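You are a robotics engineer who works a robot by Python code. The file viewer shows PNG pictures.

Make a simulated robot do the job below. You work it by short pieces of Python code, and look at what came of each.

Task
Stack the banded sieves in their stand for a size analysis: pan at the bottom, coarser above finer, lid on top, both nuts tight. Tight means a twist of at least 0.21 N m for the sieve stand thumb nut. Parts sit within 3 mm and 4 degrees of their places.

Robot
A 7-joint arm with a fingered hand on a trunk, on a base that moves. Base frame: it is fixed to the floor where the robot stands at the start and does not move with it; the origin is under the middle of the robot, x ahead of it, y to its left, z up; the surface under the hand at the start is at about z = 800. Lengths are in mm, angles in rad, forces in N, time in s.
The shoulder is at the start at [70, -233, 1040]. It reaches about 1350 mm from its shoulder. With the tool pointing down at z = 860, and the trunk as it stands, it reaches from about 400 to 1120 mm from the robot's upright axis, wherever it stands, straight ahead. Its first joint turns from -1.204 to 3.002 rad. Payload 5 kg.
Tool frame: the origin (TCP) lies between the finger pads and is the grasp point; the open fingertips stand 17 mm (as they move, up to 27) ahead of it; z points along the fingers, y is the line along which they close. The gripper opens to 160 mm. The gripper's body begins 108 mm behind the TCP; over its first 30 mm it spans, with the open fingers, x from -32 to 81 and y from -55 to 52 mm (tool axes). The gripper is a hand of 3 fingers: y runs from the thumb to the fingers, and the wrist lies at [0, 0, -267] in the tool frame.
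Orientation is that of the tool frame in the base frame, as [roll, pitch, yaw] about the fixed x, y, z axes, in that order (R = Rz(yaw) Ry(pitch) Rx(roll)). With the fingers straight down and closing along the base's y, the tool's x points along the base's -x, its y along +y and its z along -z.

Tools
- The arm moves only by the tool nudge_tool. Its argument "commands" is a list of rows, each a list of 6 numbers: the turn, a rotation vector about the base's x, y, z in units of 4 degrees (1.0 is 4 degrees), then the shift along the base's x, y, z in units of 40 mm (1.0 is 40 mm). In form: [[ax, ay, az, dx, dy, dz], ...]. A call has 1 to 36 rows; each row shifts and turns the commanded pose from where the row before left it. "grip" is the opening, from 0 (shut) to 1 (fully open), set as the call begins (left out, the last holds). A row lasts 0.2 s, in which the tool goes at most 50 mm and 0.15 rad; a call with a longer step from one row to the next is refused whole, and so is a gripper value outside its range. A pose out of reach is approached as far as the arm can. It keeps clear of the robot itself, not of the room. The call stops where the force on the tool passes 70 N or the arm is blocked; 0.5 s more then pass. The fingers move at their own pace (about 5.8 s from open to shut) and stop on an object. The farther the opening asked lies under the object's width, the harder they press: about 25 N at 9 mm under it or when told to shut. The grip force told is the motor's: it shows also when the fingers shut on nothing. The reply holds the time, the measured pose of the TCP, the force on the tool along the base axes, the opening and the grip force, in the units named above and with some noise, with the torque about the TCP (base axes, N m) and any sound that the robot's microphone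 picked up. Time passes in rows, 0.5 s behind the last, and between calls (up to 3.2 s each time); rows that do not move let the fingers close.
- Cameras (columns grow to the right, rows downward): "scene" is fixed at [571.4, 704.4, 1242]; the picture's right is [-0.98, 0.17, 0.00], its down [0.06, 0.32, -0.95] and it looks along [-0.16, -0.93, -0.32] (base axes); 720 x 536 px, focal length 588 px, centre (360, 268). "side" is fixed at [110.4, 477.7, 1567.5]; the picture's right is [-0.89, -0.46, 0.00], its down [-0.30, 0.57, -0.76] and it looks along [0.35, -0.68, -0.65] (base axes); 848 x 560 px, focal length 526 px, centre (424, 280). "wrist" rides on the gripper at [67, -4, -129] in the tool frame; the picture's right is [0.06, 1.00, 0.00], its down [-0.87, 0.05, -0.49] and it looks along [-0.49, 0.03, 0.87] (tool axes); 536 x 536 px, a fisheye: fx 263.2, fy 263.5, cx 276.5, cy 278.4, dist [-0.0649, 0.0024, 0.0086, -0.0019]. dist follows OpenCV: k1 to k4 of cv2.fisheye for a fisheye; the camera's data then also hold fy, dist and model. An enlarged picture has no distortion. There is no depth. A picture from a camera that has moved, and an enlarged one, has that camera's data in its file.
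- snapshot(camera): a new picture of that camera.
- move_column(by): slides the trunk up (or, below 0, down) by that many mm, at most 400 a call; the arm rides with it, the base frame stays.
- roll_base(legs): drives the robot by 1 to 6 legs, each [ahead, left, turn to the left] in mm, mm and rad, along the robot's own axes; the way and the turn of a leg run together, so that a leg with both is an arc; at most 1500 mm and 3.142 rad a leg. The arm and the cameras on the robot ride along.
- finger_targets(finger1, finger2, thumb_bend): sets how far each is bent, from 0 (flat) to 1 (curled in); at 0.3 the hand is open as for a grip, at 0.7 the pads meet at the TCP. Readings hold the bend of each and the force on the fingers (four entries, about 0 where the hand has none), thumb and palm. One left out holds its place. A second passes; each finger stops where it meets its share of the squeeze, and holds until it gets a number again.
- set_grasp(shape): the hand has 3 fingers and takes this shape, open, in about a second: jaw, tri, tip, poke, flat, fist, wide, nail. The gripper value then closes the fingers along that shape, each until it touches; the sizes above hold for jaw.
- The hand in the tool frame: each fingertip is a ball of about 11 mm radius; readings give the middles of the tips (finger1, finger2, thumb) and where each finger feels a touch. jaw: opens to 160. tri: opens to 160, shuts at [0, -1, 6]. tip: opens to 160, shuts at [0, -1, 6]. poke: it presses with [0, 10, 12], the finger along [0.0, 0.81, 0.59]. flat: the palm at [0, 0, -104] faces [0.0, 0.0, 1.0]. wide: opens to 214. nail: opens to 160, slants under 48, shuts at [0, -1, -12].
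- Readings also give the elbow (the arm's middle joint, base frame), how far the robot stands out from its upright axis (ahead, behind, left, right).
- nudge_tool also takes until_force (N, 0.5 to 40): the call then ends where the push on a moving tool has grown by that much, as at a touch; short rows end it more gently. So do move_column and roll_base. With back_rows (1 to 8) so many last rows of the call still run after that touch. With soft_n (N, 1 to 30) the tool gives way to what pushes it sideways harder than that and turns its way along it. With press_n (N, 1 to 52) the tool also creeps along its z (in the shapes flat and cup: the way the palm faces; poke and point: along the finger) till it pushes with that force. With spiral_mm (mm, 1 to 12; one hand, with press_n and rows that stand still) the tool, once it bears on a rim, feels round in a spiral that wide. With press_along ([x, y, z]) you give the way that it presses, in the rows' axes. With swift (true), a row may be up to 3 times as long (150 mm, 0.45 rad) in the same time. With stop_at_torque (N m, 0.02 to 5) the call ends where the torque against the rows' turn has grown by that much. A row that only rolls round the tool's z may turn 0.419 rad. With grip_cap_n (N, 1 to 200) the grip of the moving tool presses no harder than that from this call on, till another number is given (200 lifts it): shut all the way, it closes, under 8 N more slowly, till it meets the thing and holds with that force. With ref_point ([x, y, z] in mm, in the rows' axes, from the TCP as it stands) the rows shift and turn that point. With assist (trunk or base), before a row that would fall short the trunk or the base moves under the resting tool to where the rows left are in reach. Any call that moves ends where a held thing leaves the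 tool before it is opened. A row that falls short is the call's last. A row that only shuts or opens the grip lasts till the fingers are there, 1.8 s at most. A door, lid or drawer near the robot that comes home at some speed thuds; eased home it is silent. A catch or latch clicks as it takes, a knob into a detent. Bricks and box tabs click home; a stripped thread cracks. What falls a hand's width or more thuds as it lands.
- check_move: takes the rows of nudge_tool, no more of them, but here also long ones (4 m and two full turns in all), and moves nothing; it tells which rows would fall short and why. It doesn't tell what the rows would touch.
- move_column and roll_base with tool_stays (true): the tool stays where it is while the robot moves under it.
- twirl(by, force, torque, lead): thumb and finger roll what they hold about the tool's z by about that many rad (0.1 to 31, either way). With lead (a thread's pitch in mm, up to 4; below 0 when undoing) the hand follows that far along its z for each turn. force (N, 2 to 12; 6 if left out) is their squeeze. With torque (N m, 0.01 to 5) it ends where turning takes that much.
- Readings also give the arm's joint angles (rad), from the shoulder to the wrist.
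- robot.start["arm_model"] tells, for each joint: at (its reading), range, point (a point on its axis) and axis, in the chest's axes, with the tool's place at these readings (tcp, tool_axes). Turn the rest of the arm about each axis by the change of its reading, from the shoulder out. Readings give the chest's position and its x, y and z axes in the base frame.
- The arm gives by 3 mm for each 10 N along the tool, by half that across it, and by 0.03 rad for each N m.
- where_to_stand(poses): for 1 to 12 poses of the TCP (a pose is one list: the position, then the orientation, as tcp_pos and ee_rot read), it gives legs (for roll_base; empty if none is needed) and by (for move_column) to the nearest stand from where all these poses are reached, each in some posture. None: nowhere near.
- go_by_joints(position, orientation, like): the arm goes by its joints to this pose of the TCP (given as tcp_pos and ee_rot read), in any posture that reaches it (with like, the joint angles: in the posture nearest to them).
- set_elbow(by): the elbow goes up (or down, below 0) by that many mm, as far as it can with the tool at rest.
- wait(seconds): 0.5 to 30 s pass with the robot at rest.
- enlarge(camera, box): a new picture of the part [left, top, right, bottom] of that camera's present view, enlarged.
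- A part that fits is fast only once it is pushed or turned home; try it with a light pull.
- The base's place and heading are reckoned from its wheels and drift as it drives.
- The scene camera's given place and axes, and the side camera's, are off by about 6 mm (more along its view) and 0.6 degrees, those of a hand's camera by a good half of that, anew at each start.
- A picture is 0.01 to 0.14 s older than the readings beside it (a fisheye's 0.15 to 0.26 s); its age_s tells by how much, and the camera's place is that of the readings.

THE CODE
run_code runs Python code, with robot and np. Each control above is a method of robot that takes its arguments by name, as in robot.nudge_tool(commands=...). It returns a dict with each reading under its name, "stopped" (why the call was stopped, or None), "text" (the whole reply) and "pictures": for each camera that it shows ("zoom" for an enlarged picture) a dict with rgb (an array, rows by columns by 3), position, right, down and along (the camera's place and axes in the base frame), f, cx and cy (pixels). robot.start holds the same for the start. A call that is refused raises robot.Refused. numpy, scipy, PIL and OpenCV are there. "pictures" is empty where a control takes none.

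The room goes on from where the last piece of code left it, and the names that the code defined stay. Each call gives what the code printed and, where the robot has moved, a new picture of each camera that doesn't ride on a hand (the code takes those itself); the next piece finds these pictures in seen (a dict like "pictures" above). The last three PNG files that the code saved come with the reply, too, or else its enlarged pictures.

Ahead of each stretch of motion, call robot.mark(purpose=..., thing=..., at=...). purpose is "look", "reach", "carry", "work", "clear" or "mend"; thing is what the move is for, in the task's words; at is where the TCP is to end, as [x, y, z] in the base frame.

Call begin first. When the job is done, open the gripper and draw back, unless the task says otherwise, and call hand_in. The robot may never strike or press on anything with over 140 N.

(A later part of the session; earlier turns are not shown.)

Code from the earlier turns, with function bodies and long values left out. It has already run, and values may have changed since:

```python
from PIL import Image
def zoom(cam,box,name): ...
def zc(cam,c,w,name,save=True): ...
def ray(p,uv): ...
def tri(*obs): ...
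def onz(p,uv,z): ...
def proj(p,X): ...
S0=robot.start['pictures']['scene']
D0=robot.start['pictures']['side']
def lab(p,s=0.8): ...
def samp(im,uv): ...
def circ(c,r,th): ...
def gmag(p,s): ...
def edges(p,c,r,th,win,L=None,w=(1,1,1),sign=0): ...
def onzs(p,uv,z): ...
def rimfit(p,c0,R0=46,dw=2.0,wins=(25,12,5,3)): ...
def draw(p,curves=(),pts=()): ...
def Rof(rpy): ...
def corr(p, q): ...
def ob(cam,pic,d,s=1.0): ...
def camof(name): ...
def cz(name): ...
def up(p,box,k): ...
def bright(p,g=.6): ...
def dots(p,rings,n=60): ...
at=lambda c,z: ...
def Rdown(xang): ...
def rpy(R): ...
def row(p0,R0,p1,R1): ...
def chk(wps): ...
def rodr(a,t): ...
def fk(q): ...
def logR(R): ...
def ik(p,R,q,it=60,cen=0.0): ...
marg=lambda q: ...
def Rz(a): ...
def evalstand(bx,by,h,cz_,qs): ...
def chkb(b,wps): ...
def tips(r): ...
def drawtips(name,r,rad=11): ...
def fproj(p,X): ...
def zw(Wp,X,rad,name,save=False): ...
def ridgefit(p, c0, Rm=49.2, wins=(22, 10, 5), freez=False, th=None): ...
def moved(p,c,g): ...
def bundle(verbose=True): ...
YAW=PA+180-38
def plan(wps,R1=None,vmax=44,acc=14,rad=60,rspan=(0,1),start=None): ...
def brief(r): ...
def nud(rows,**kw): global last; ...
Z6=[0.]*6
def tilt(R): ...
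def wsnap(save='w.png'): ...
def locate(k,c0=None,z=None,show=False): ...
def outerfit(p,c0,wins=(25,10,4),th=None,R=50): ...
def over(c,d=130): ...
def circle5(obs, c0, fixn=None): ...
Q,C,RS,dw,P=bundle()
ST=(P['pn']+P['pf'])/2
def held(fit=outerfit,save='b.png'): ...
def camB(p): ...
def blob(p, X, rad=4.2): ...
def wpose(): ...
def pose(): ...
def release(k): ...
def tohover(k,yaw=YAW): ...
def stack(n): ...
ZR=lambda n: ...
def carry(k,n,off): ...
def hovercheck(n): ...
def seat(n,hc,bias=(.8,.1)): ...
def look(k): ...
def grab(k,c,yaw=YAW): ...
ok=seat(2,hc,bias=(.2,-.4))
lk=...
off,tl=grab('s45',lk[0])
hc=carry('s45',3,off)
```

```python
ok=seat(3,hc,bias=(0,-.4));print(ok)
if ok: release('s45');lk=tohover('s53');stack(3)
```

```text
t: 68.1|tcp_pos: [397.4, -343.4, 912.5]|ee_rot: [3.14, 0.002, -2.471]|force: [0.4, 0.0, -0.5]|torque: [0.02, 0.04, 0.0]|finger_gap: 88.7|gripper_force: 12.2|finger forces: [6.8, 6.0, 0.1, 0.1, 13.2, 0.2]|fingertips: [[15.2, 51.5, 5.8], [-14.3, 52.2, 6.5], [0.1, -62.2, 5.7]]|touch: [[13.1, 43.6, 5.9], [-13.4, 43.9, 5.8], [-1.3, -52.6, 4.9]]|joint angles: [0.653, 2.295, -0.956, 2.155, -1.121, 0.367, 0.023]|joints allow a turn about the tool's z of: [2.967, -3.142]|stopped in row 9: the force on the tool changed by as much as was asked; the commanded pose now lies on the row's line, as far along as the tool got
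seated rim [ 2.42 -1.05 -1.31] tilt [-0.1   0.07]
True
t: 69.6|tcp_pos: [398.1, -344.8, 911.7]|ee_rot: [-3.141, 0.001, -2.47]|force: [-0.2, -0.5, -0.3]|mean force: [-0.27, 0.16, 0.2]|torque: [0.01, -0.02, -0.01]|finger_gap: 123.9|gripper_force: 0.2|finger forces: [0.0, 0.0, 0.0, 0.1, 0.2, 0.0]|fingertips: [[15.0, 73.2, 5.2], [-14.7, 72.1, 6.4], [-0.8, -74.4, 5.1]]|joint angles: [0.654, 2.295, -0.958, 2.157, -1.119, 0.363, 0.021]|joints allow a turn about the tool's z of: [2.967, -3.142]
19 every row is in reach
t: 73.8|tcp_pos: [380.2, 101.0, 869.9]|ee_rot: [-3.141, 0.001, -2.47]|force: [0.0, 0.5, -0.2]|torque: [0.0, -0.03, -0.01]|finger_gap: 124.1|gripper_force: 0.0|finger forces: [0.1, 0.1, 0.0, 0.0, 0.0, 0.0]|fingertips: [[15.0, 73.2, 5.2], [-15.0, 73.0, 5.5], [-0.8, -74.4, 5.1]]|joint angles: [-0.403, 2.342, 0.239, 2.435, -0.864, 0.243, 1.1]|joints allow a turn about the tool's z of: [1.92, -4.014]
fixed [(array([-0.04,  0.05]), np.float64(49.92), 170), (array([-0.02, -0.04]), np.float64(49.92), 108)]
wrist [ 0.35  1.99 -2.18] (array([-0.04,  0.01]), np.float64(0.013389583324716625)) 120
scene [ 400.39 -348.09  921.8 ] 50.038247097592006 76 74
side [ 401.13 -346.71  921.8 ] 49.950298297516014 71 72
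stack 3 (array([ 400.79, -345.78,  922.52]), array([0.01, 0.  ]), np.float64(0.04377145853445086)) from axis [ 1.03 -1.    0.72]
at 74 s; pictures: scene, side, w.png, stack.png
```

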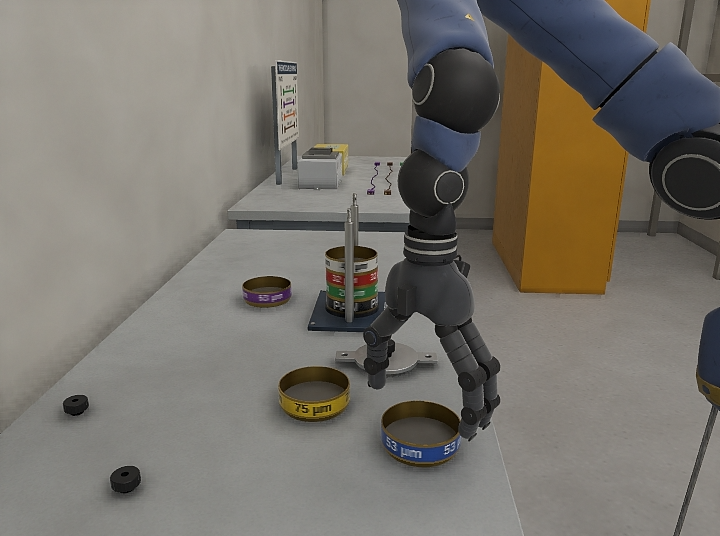

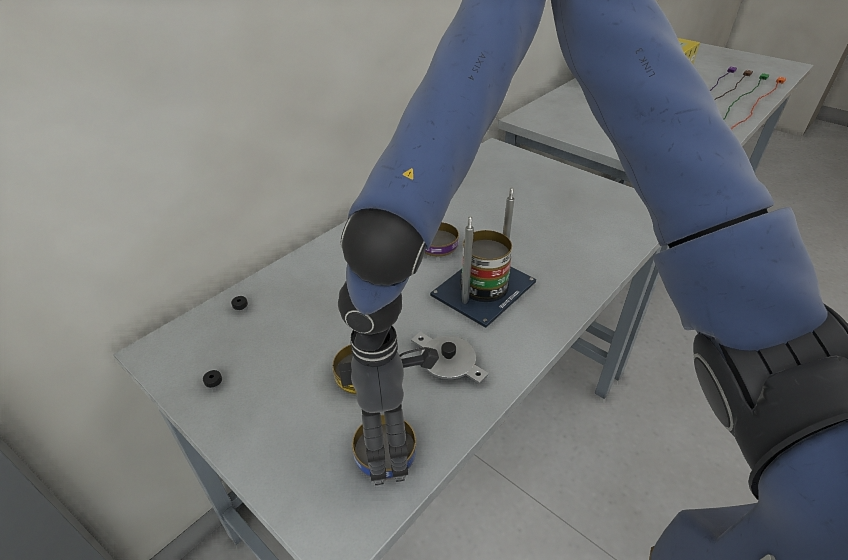

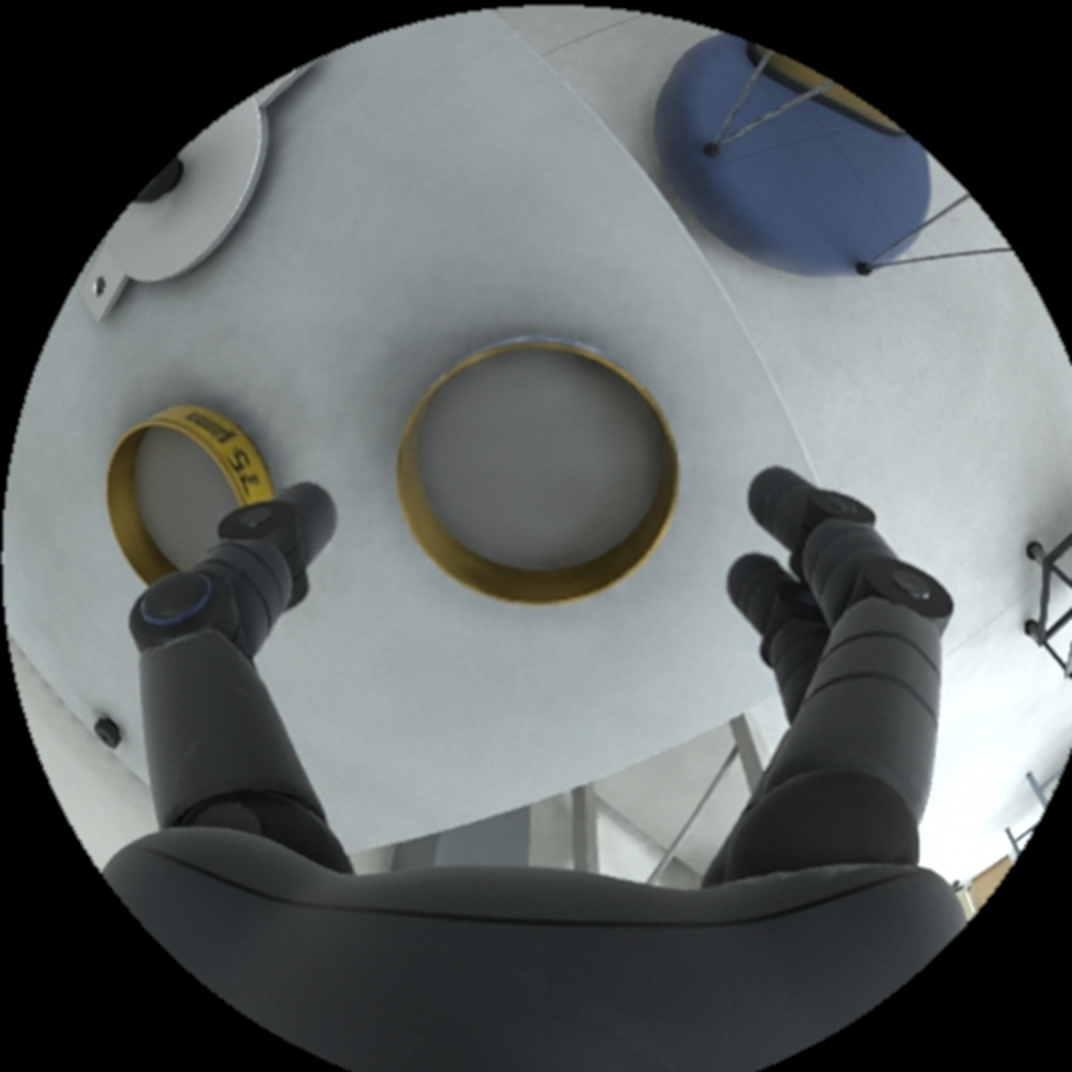

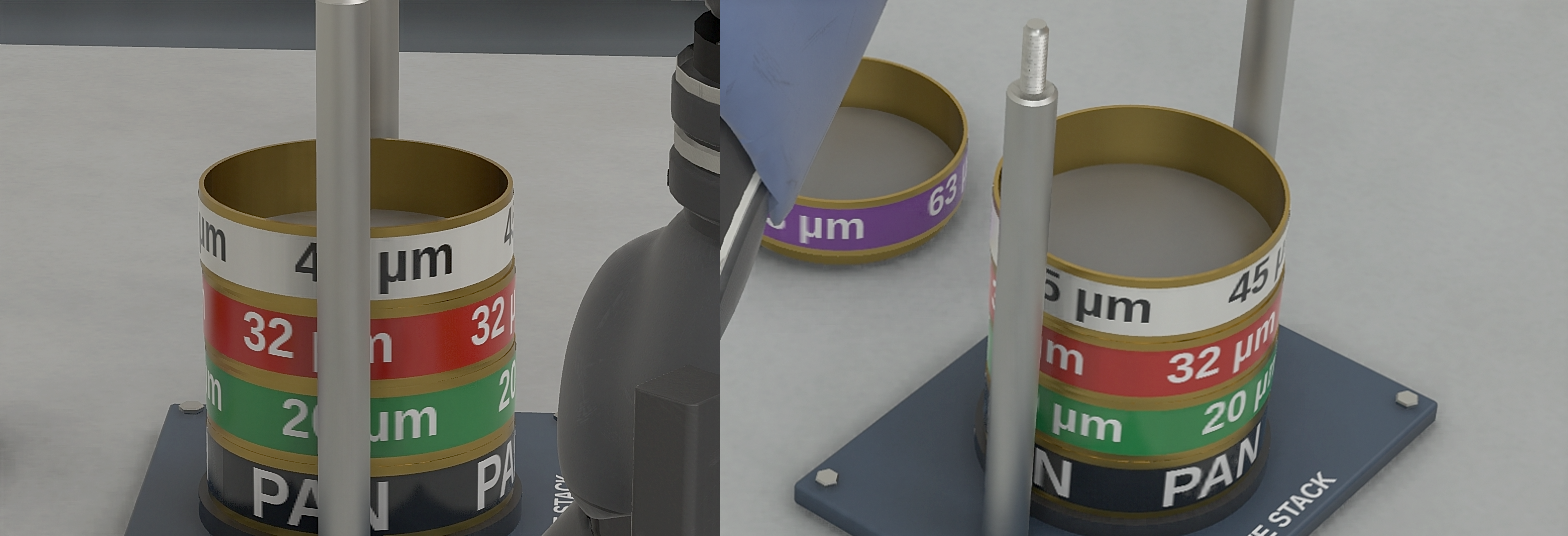

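```python
def fixedrim(c0,save='f.png'):
    obs=[];ims=[]
    for cam,P0,i,w in(('scene',S0,0,120),('side',D0,1,140)):
        nm='tmp_'+cam[:2];zc(cam,proj(corr(P0,Q[i]),c0)+[0,10],w,nm,False);p=cz(nm);obs.append((p,lab(p)))
    c=np.array(c0,float)
    for win in(8,5,3):
        ob_=[]
        for p,L in obs:
            v=c-p['position'];a=np.arctan2(v[1],v[0])
            ob_+=[(p,edges(p,c,49.91,a+np.linspace(-1.5,1.5,120),win,L,(0,0,1),-1),49.91),(p,edges(p,c,48.32,a+np.pi+np.linspace(-1.5,1.5,120),win,L,(.7,0,1),1),48.32)]
        c,tl,m=circle5(ob_,c)
    if save:Image.fromarray(np.hstack([draw(bright(obs[i][0],.75),[],[ob_[2*i][1],ob_[2*i+1][1]])[:536] for i in(0,1)])).save(save)
    print('fixed rim',c,'tilt',tl,round(m,2),'skirt from axis',c[:2]-33*np.radians(tl)-ST[:2]);return c,tl
off,tl=grab('s53',lk[0]+[0,0,.7]);hc=carry('s53',4,off)
fc=fixedrim(at(ST[:2]+hc[0],ZR(4)+hc[1]))
```

```text
t: 75.1|tcp_pos: [382.7, 101.1, 826.8]|ee_rot: [-3.141, 0.001, -2.47]|force: [0.1, 0.3, 0.1]|torque: [0.02, -0.03, -0.01]|finger_gap: 124.1|gripper_force: 0.0|finger forces: [0.0, 0.0, 0.1, 0.0, 0.0, 0.1]|fingertips: [[15.0, 73.2, 5.2], [-15.0, 73.0, 5.5], [-0.8, -74.4, 5.1]]|joint angles: [-0.501, 2.332, 0.232, 2.426, -0.834, 0.15, 1.091]|joints allow a turn about the tool's z of: [1.92, -4.014]
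t: 76.6|tcp_pos: [382.5, 101.0, 826.8]|ee_rot: [3.141, 0.001, -2.47]|force: [-0.4, 0.2, -0.4]|mean force: [-0.03, 0.25, 0.24]|torque: [0.01, 0.02, -0.02]|finger_gap: 89.2|gripper_force: 12.5|finger forces: [6.4, 5.8, 0.0, 0.0, 12.3, 0.1]|fingertips: [[14.9, 53.2, 6.8], [-15.2, 52.1, 6.1], [0.6, -61.0, 4.9]]|touch: [[12.6, 44.8, 6.9], [-12.1, 45.0, 6.0], [-0.5, -51.7, 5.3]]|joint angles: [-0.499, 2.33, 0.232, 2.426, -0.834, 0.148, 1.091]|joints allow a turn about the tool's z of: [1.92, -4.014]
held (array([385.17,  97.68, 833.27]), array([ 0.03, -0.13]), np.float64(0.03522816311186716)) n 111 in tool [ 0.29 -3.9  -6.51]
20 every row is in reach
t: 80.9|tcp_pos: [398.7, -342.4, 957.3]|ee_rot: [3.138, -0.004, -2.479]|force: [-0.6, 0.4, -2.0]|torque: [0.0, 0.02, -0.02]|finger_gap: 89.0|gripper_force: 11.9|finger forces: [6.5, 5.8, 0.1, 0.0, 12.5, 0.0]|fingertips: [[15.4, 51.8, 5.4], [-15.2, 52.1, 6.1], [-0.2, -61.3, 5.9]]|touch: [[12.0, 44.7, 6.3], [-11.3, 45.0, 6.1], [-0.2, -51.8, 5.3]]|joint angles: [0.62, 2.342, -0.881, 2.14, -1.148, 0.447, 0.017]|joints allow a turn about the tool's z of: [2.967, -2.967]
held rim [ 401.33 -344.63  963.14] tilt [0.11 0.19] 112 bolt offset [2.38 0.33] skirt from axis [-0.86 -0.29] to go 14.64434615282039
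fixed rim [ 400.51 -345.11  964.31] tilt [0.33 0.22] 0.17 skirt from axis [ 0.58 -0.45]
at 81 s; pictures: scene, side, w.png, b.png, f.png
```

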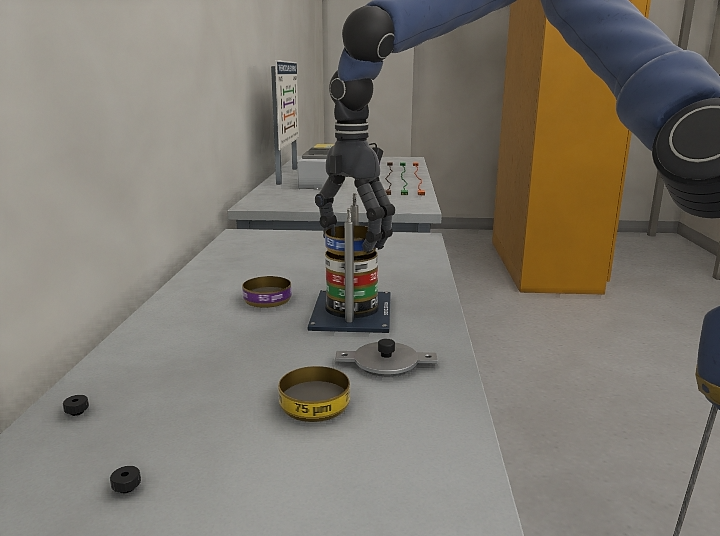

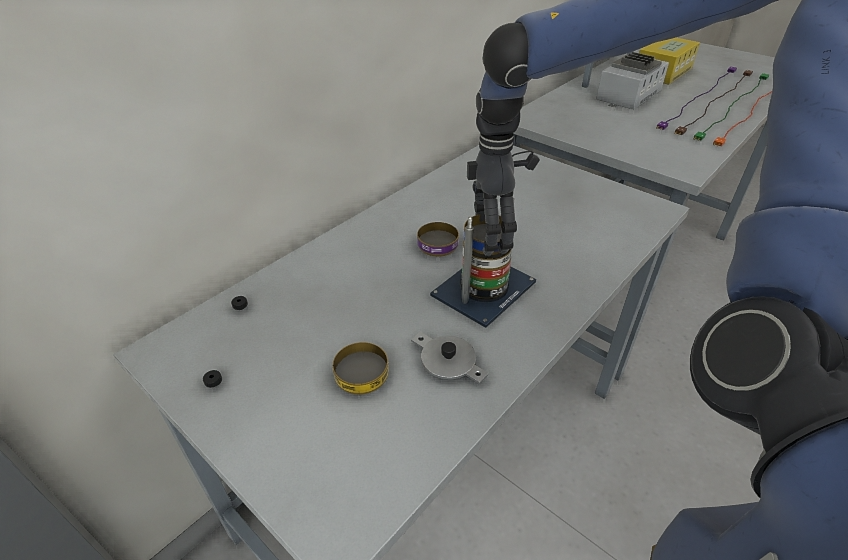

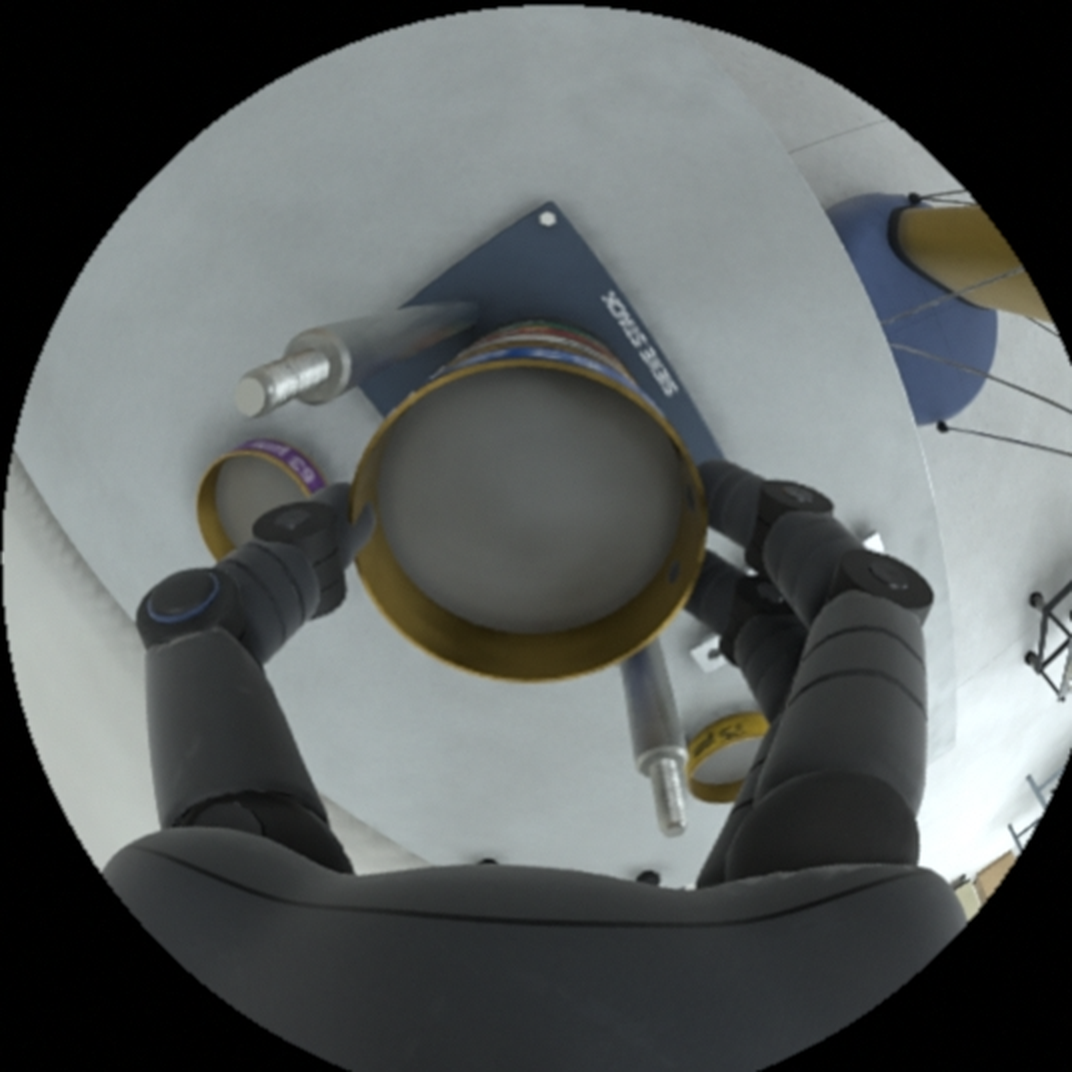

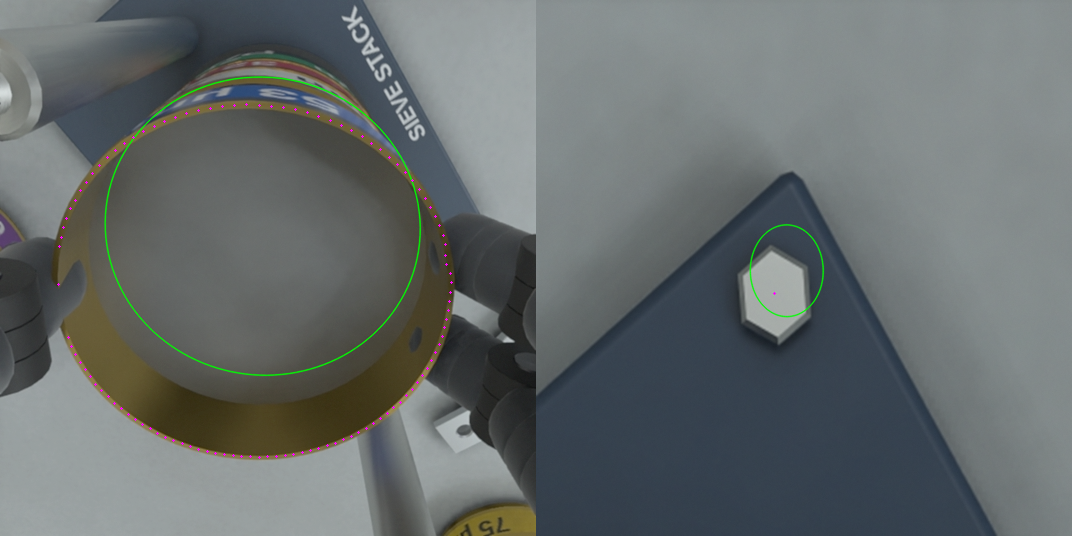

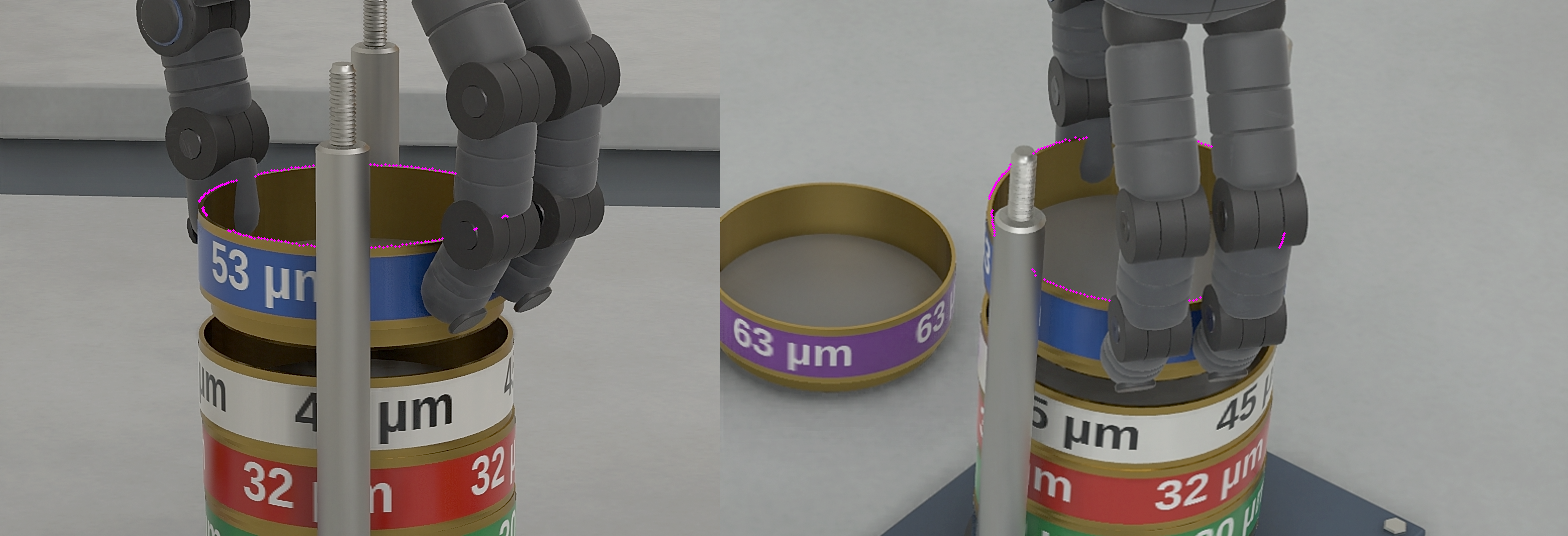

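```python
def hcf(fc,n): return fc[0][:2]-20*np.radians(fc[1])-ST[:2],fc[0][2]-ZR(n),fc[1]
ok=seat(4,hcf(fc,4),bias=(.2,-.4));print(ok)
if ok: release('s53');lk=tohover('s63');stack(4)
```

```text
t: 83.0|tcp_pos: [398.0, -342.4, 939.7]|ee_rot: [3.139, -0.004, -2.479]|force: [-0.3, -0.1, -0.5]|torque: [-0.02, -0.02, 0.03]|finger_gap: 88.8|gripper_force: 11.9|finger forces: [6.6, 5.9, 0.1, 0.0, 12.8, 0.0]|fingertips: [[15.4, 51.8, 5.4], [-15.2, 52.1, 6.1], [-0.2, -61.3, 5.9]]|touch: [[12.0, 44.1, 5.0], [-12.5, 44.2, 6.6], [-0.3, -53.5, 5.1]]|joint angles: [0.627, 2.328, -0.908, 2.15, -1.134, 0.419, 0.026]|joints allow a turn about the tool's z of: [2.967, -3.142]|stopped in row 8: the force on the tool changed by as much as was asked; the commanded pose now lies on the row's line, as far along as the tool got
seated rim [ 0.36 -0.34  0.61] tilt [-0.03  0.08]
True
t: 84.6|tcp_pos: [398.0, -341.9, 939.3]|ee_rot: [3.139, -0.004, -2.479]|force: [-0.7, -0.5, 0.2]|mean force: [-0.2, -0.13, -0.05]|torque: [0.02, 0.05, 0.0]|finger_gap: 123.2|gripper_force: 0.0|finger forces: [0.0, 0.0, 0.1, 0.0, 0.0, 0.1]|fingertips: [[15.4, 72.0, 5.8], [-14.4, 70.7, 5.9], [0.8, -74.1, 4.7]]|joint angles: [0.627, 2.328, -0.908, 2.15, -1.134, 0.417, 0.026]|joints allow a turn about the tool's z of: [2.967, -3.142]
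14 every row is in reach
t: 87.9|tcp_pos: [560.4, -440.3, 870.1]|ee_rot: [3.14, 0.003, -2.466]|force: [-0.2, -0.7, -0.2]|torque: [0.05, 0.01, -0.01]|finger_gap: 123.2|gripper_force: 0.0|finger forces: [0.0, 0.0, 0.0, 0.1, 0.0, 0.0]|fingertips: [[14.9, 73.1, 6.2], [-14.4, 70.7, 5.9], [0.8, -74.1, 4.7]]|joint angles: [0.358, 2.107, -0.855, 1.681, -1.072, 0.445, -0.208]|joints allow a turn about the tool's z of: [3.316, -3.491]
fixed [(array([-0.05,  0.07]), np.float64(49.91), 159), (array([-0.06, -0.04]), np.float64(49.94), 117)]
wrist [-0.36 -0.   -2.76] (array([0.03, 0.13]), np.float64(0.03234944505267734)) 120
scene [ 398.62 -347.64  947.8 ] 50.002956391429315 76 67
side [ 399.37 -346.22  947.8 ] 49.9815883641146 74 65
stack 4 (array([ 399.02, -345.33,  948.47]), array([ 0.01, -0.02]), np.float64(0.062296268718899483)) from axis [-0.73 -0.55  0.67]
at 88 s; pictures: scene, side, w.png, stack.png
```

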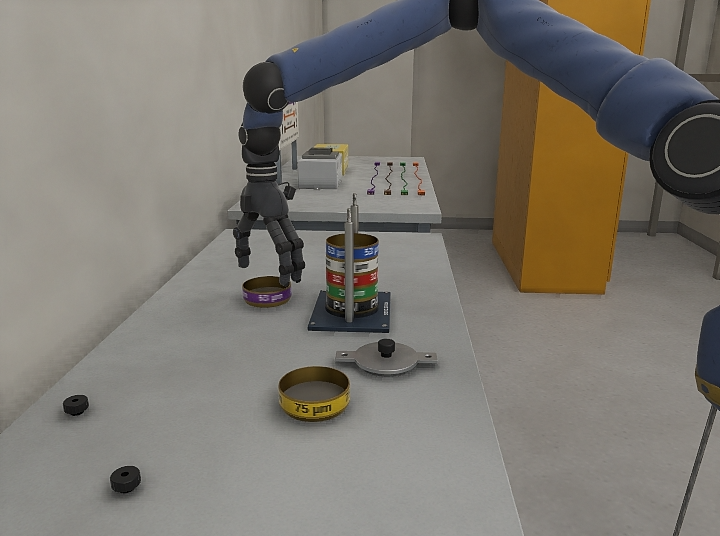

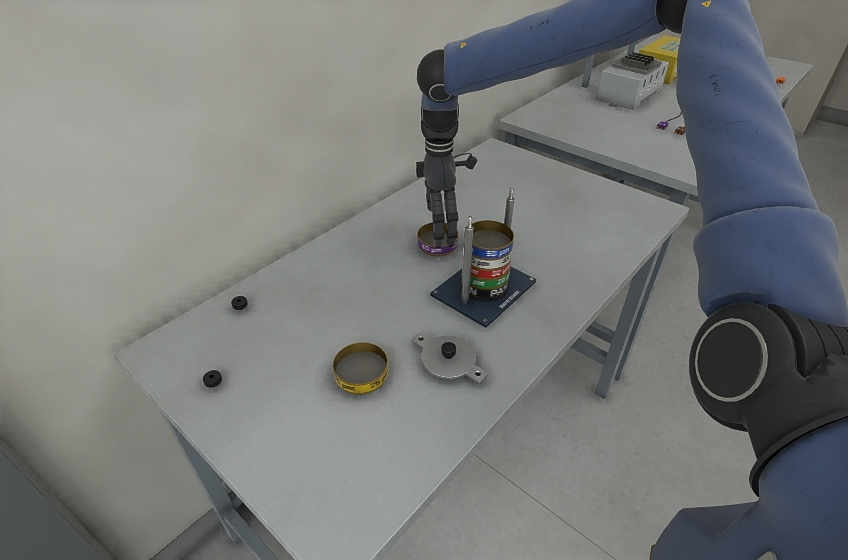

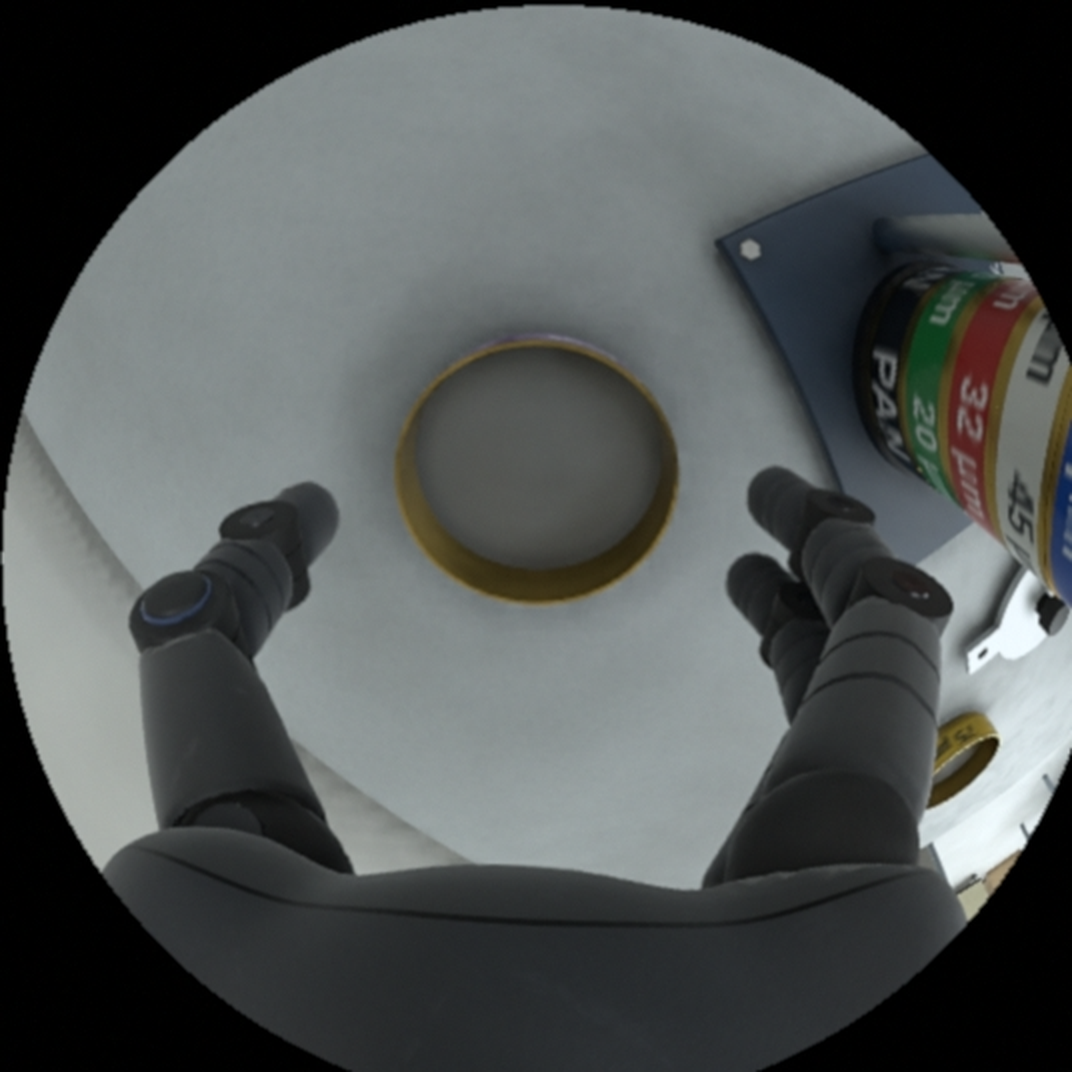

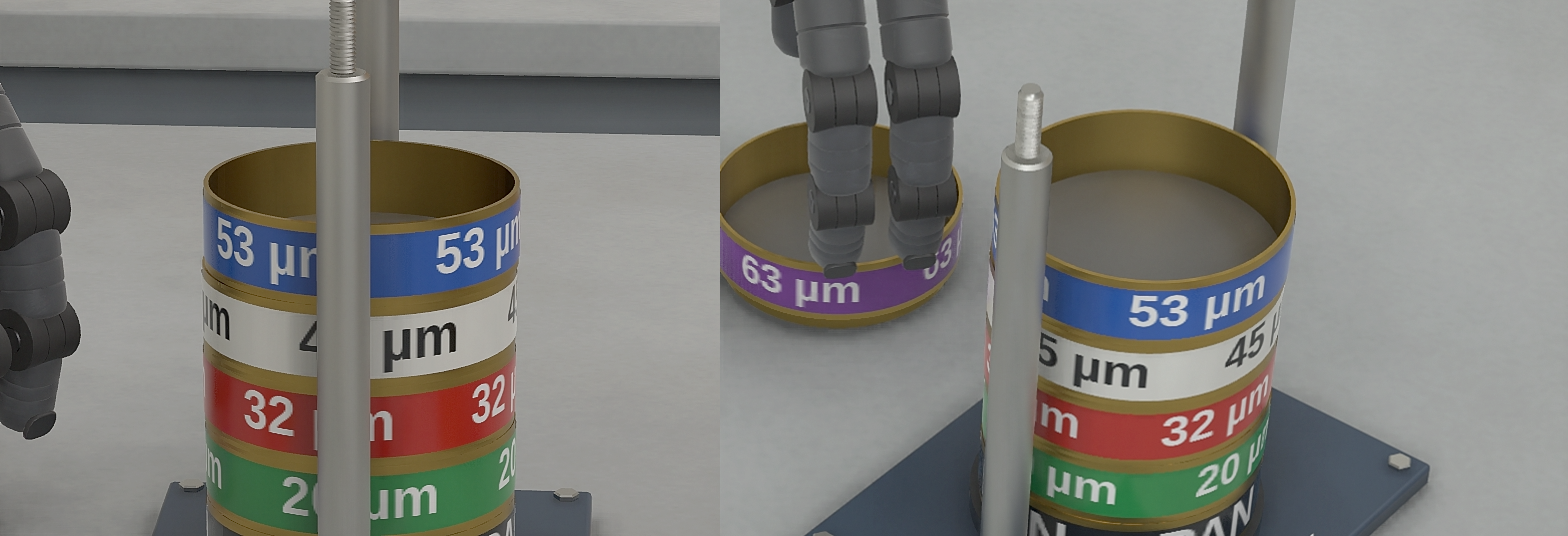

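```python
off,tl=grab('s63',lk[0]+[0,0,.7]);hc=carry('s63',5,off)
fc=fixedrim(at(ST[:2]+hc[0],ZR(5)+hc[1]))
```

```text
t: 89.2|tcp_pos: [563.3, -442.7, 825.8]|ee_rot: [-3.14, -0.005, -2.477]|force: [1.9, -0.9, 0.3]|torque: [-0.02, 0.02, 0.01]|finger_gap: 123.2|gripper_force: 0.0|finger forces: [0.1, 0.0, 0.0, 0.0, 0.0, 0.0]|fingertips: [[14.9, 73.1, 6.2], [-14.4, 70.7, 5.9], [0.8, -74.1, 4.7]]|joint angles: [0.354, 2.059, -0.892, 1.674, -1.037, 0.396, -0.188]|joints allow a turn about the tool's z of: [3.316, -3.665]
t: 90.7|tcp_pos: [563.6, -442.7, 825.4]|ee_rot: [-3.14, -0.005, -2.477]|force: [-1.3, 1.2, 0.2]|mean force: [-0.15, 0.35, 0.03]|torque: [0.0, -0.03, 0.0]|finger_gap: 89.4|gripper_force: 12.3|finger forces: [6.7, 6.0, 0.0, 0.0, 12.2, 0.0]|fingertips: [[15.5, 54.0, 5.2], [-15.3, 52.5, 6.3], [0.5, -60.7, 5.5]]|touch: [[13.7, 46.6, 6.4], [-11.8, 45.3, 5.8], [1.0, -52.8, 4.7]]|joint angles: [0.354, 2.061, -0.892, 1.676, -1.037, 0.394, -0.188]|joints allow a turn about the tool's z of: [3.316, -3.665]
held (array([ 565.28, -444.45,  833.03]), array([ 0.16, -0.08]), np.float64(0.03174787388079636)) n 111 in tool [-0.18 -2.73 -7.28]
15 every row is in reach
t: 94.1|tcp_pos: [395.0, -344.0, 982.4]|ee_rot: [3.138, 0.003, -2.468]|force: [-0.1, 0.0, -1.2]|torque: [0.03, -0.02, 0.0]|finger_gap: 89.2|gripper_force: 12.1|finger forces: [6.4, 5.7, 0.0, 0.0, 12.2, 0.0]|fingertips: [[15.2, 53.6, 5.8], [-15.2, 53.0, 5.9], [0.5, -60.7, 5.5]]|touch: [[13.9, 45.1, 6.4], [-13.0, 44.8, 6.6], [1.1, -52.1, 5.0]]|joint angles: [0.63, 2.372, -0.852, 2.135, -1.171, 0.485, -0.007]|joints allow a turn about the tool's z of: [2.967, -2.967]
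held rim [ 397.57 -345.4   989.81] tilt [-0.15 -0.51] 111 bolt offset [ 0.19 -0.63] skirt from axis [-2.28  0.31] to go 15.310506647441457
fixed rim [ 397.63 -345.19  990.8 ] tilt [-0.14 -0.53] 0.16 skirt from axis [-2.04 -0.1 ]
at 94 s; pictures: scene, side, w.png, b.png, f.png
```

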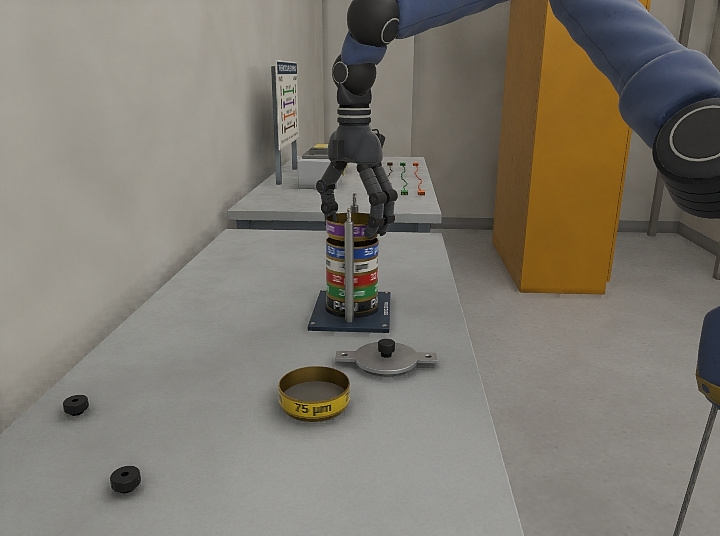

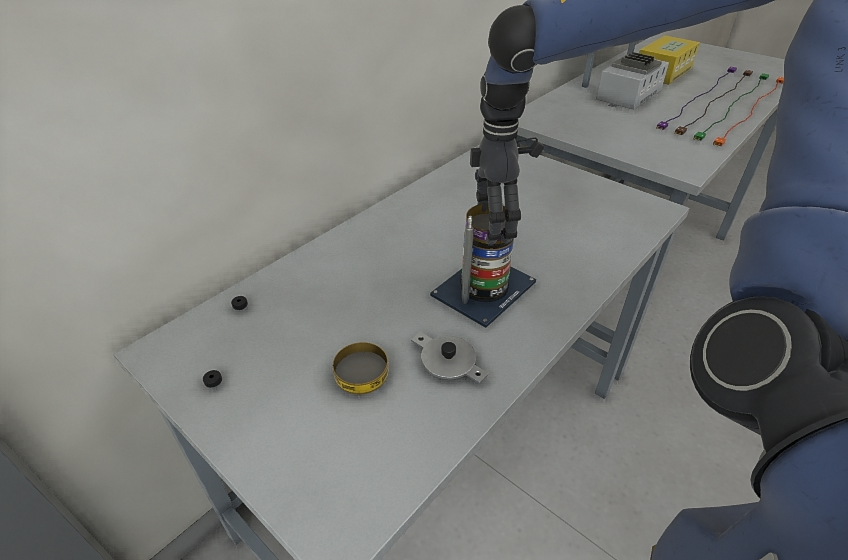

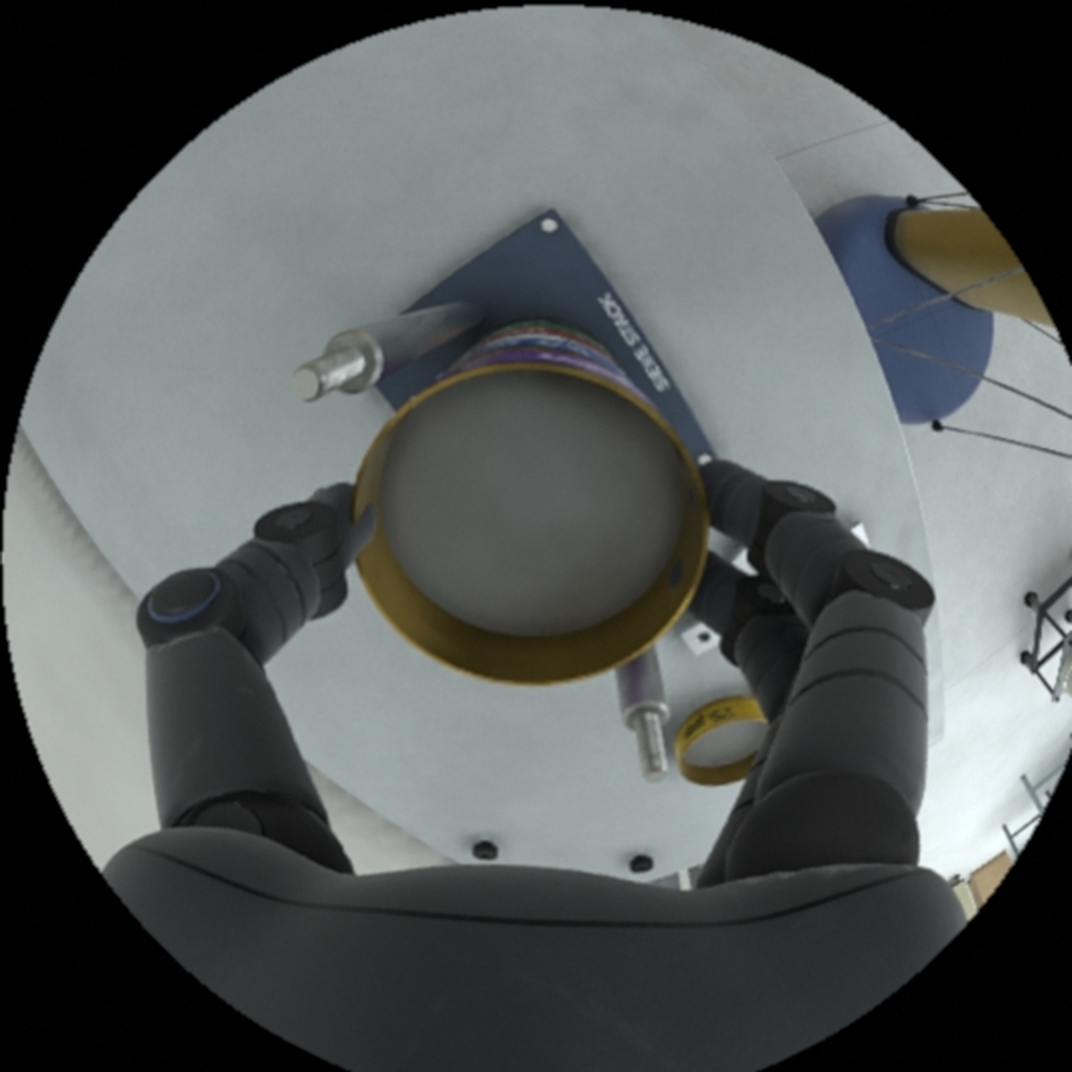

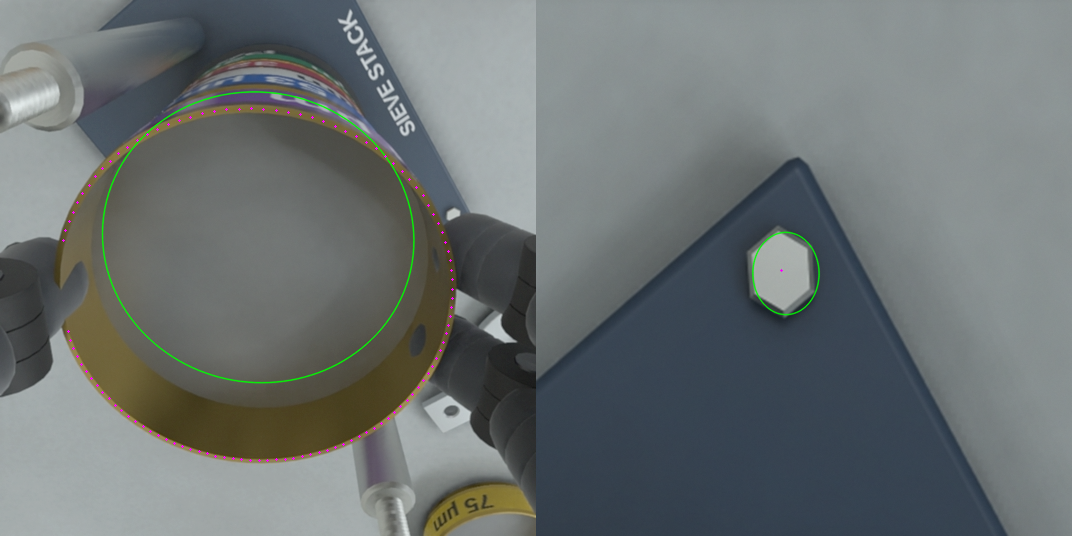

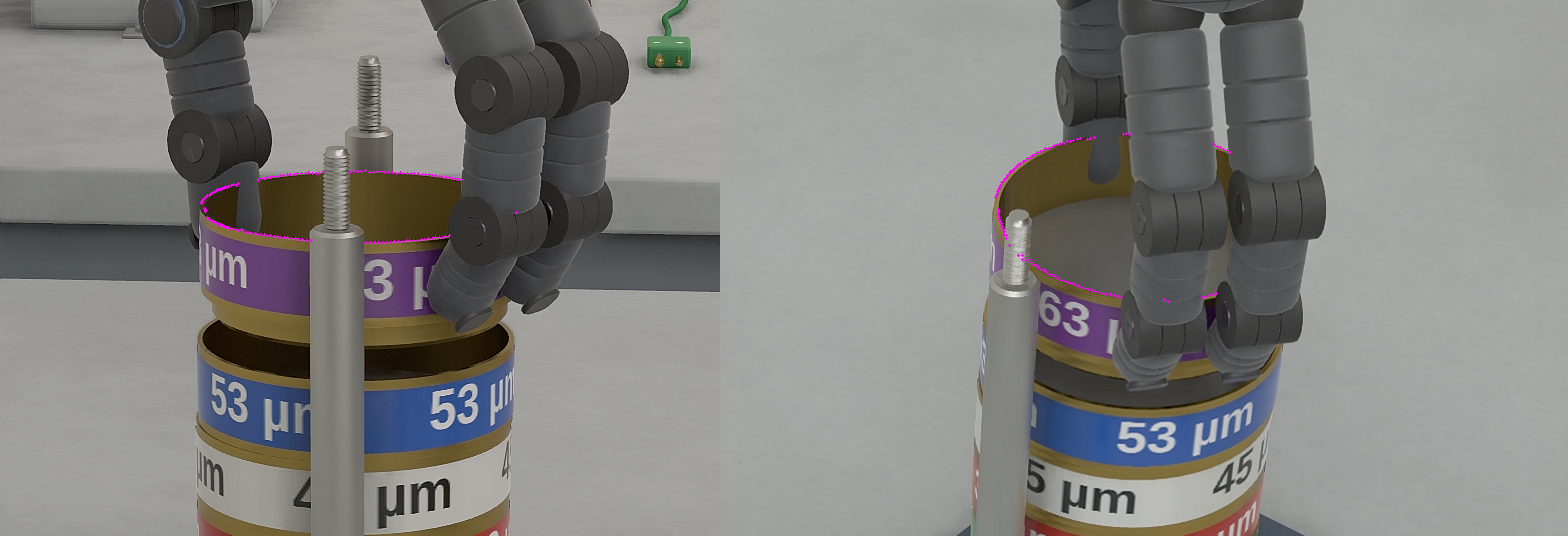

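```python
ok=seat(5,hcf(fc,5),bias=(-.1,-.5));print(ok)
if ok: release('s63');lk=tohover('s75');stack(5)
```

```text
t: 96.5|tcp_pos: [397.4, -342.5, 965.8]|ee_rot: [-3.14, 0.003, -2.469]|force: [0.2, 0.6, -0.7]|torque: [-0.04, -0.03, -0.01]|finger_gap: 89.0|gripper_force: 11.8|finger forces: [6.9, 5.8, 0.0, 0.0, 12.7, 0.1]|fingertips: [[15.2, 53.6, 5.8], [-15.2, 53.0, 5.9], [0.5, -60.7, 5.5]]|touch: [[13.8, 45.4, 5.5], [-13.2, 44.5, 6.0], [0.3, -52.2, 4.5]]|joint angles: [0.63, 2.351, -0.873, 2.138, -1.157, 0.456, 0.002]|joints allow a turn about the tool's z of: [2.967, -2.967]|stopped in row 8: the force on the tool changed by as much as was asked; the commanded pose now lies on the row's line, as far along as the tool got
seated rim [ 2.68 -0.86 -2.29] tilt [-0.03  0.05]
False
at 96 s; pictures: scene, side, 335_zoom.png
```

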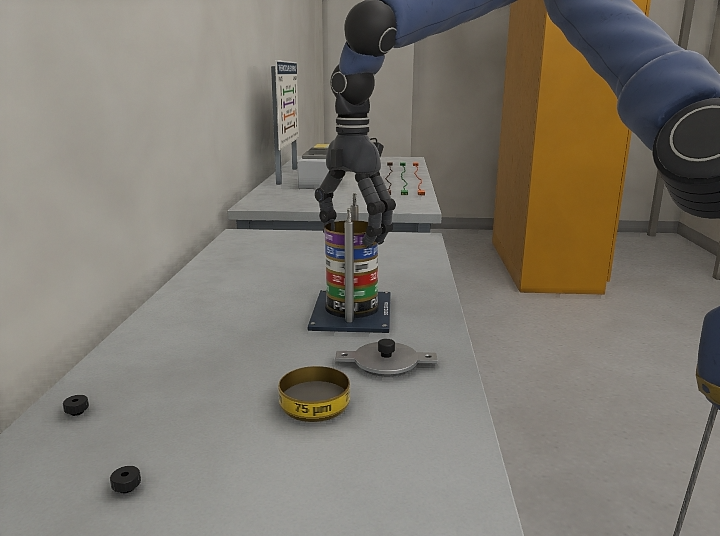

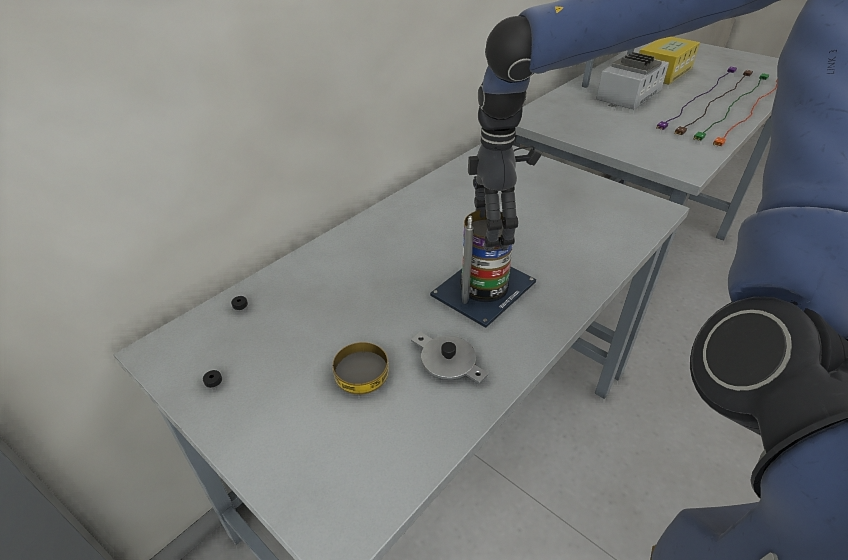

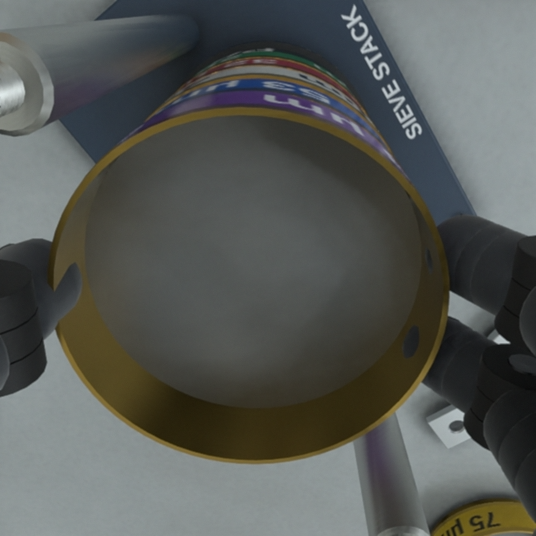

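```python
fc=fixedrim(at(ST[:2]+[1,0],ZR(5)))
if abs(fc[0][2]-ZR(5))<1 and np.linalg.norm(fc[0][:2]-ST[:2])<2: release('s63');lk=tohover('s75');stack(5)
```

```text
fixed rim [ 401.13 -345.24  974.61] tilt [ 0.09 -0.18] 0.1 skirt from axis [ 1.32 -0.35]
t: 98.0|tcp_pos: [397.4, -342.1, 965.4]|ee_rot: [3.141, 0.003, -2.469]|force: [-0.1, 0.4, 0.0]|mean force: [-0.05, 0.01, 0.13]|torque: [0.02, -0.02, 0.01]|finger_gap: 124.2|gripper_force: 0.1|finger forces: [0.0, 0.0, 0.0, 0.1, 0.0, 0.0]|fingertips: [[15.4, 71.8, 6.1], [-14.9, 72.8, 5.8], [0.3, -74.4, 5.1]]|joint angles: [0.632, 2.351, -0.873, 2.138, -1.157, 0.457, 0.002]|joints allow a turn about the tool's z of: [2.967, -2.967]
16 every row is in reach
t: 101.6|tcp_pos: [506.6, -19.2, 870.4]|ee_rot: [3.14, -0.003, -2.469]|force: [0.5, 0.2, 0.1]|torque: [0.0, -0.02, 0.01]|finger_gap: 124.2|gripper_force: 0.1|finger forces: [0.0, 0.0, 0.1, 0.1, 0.0, 0.0]|fingertips: [[15.4, 71.8, 6.1], [-14.9, 72.8, 5.8], [0.3, -74.4, 5.1]]|joint angles: [-0.251, 2.161, 0.016, 2.178, -1.018, 0.312, 0.667]|joints allow a turn about the tool's z of: [2.269, -3.665]
fixed [(array([-0.02, -0.01]), np.float64(49.93), 138), (array([-0.04, -0.06]), np.float64(49.92), 116)]
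wrist [ 1.46 -1.02 -3.13] (array([0.14, 0.01]), np.float64(0.07094969200174361)) 120
scene [ 400.63 -347.73  973.8 ] 50.054581601504474 62 50
side [ 401.47 -345.94  973.8 ] 49.97357638377988 90 77
stack 5 (array([ 401.09, -344.92,  974.54]), array([ 0.02, -0.  ]), np.float64(0.06760683514875154)) from axis [ 1.34 -0.13  0.74]
at 102 s; pictures: scene, side, f.png, w.png, stack.png
```

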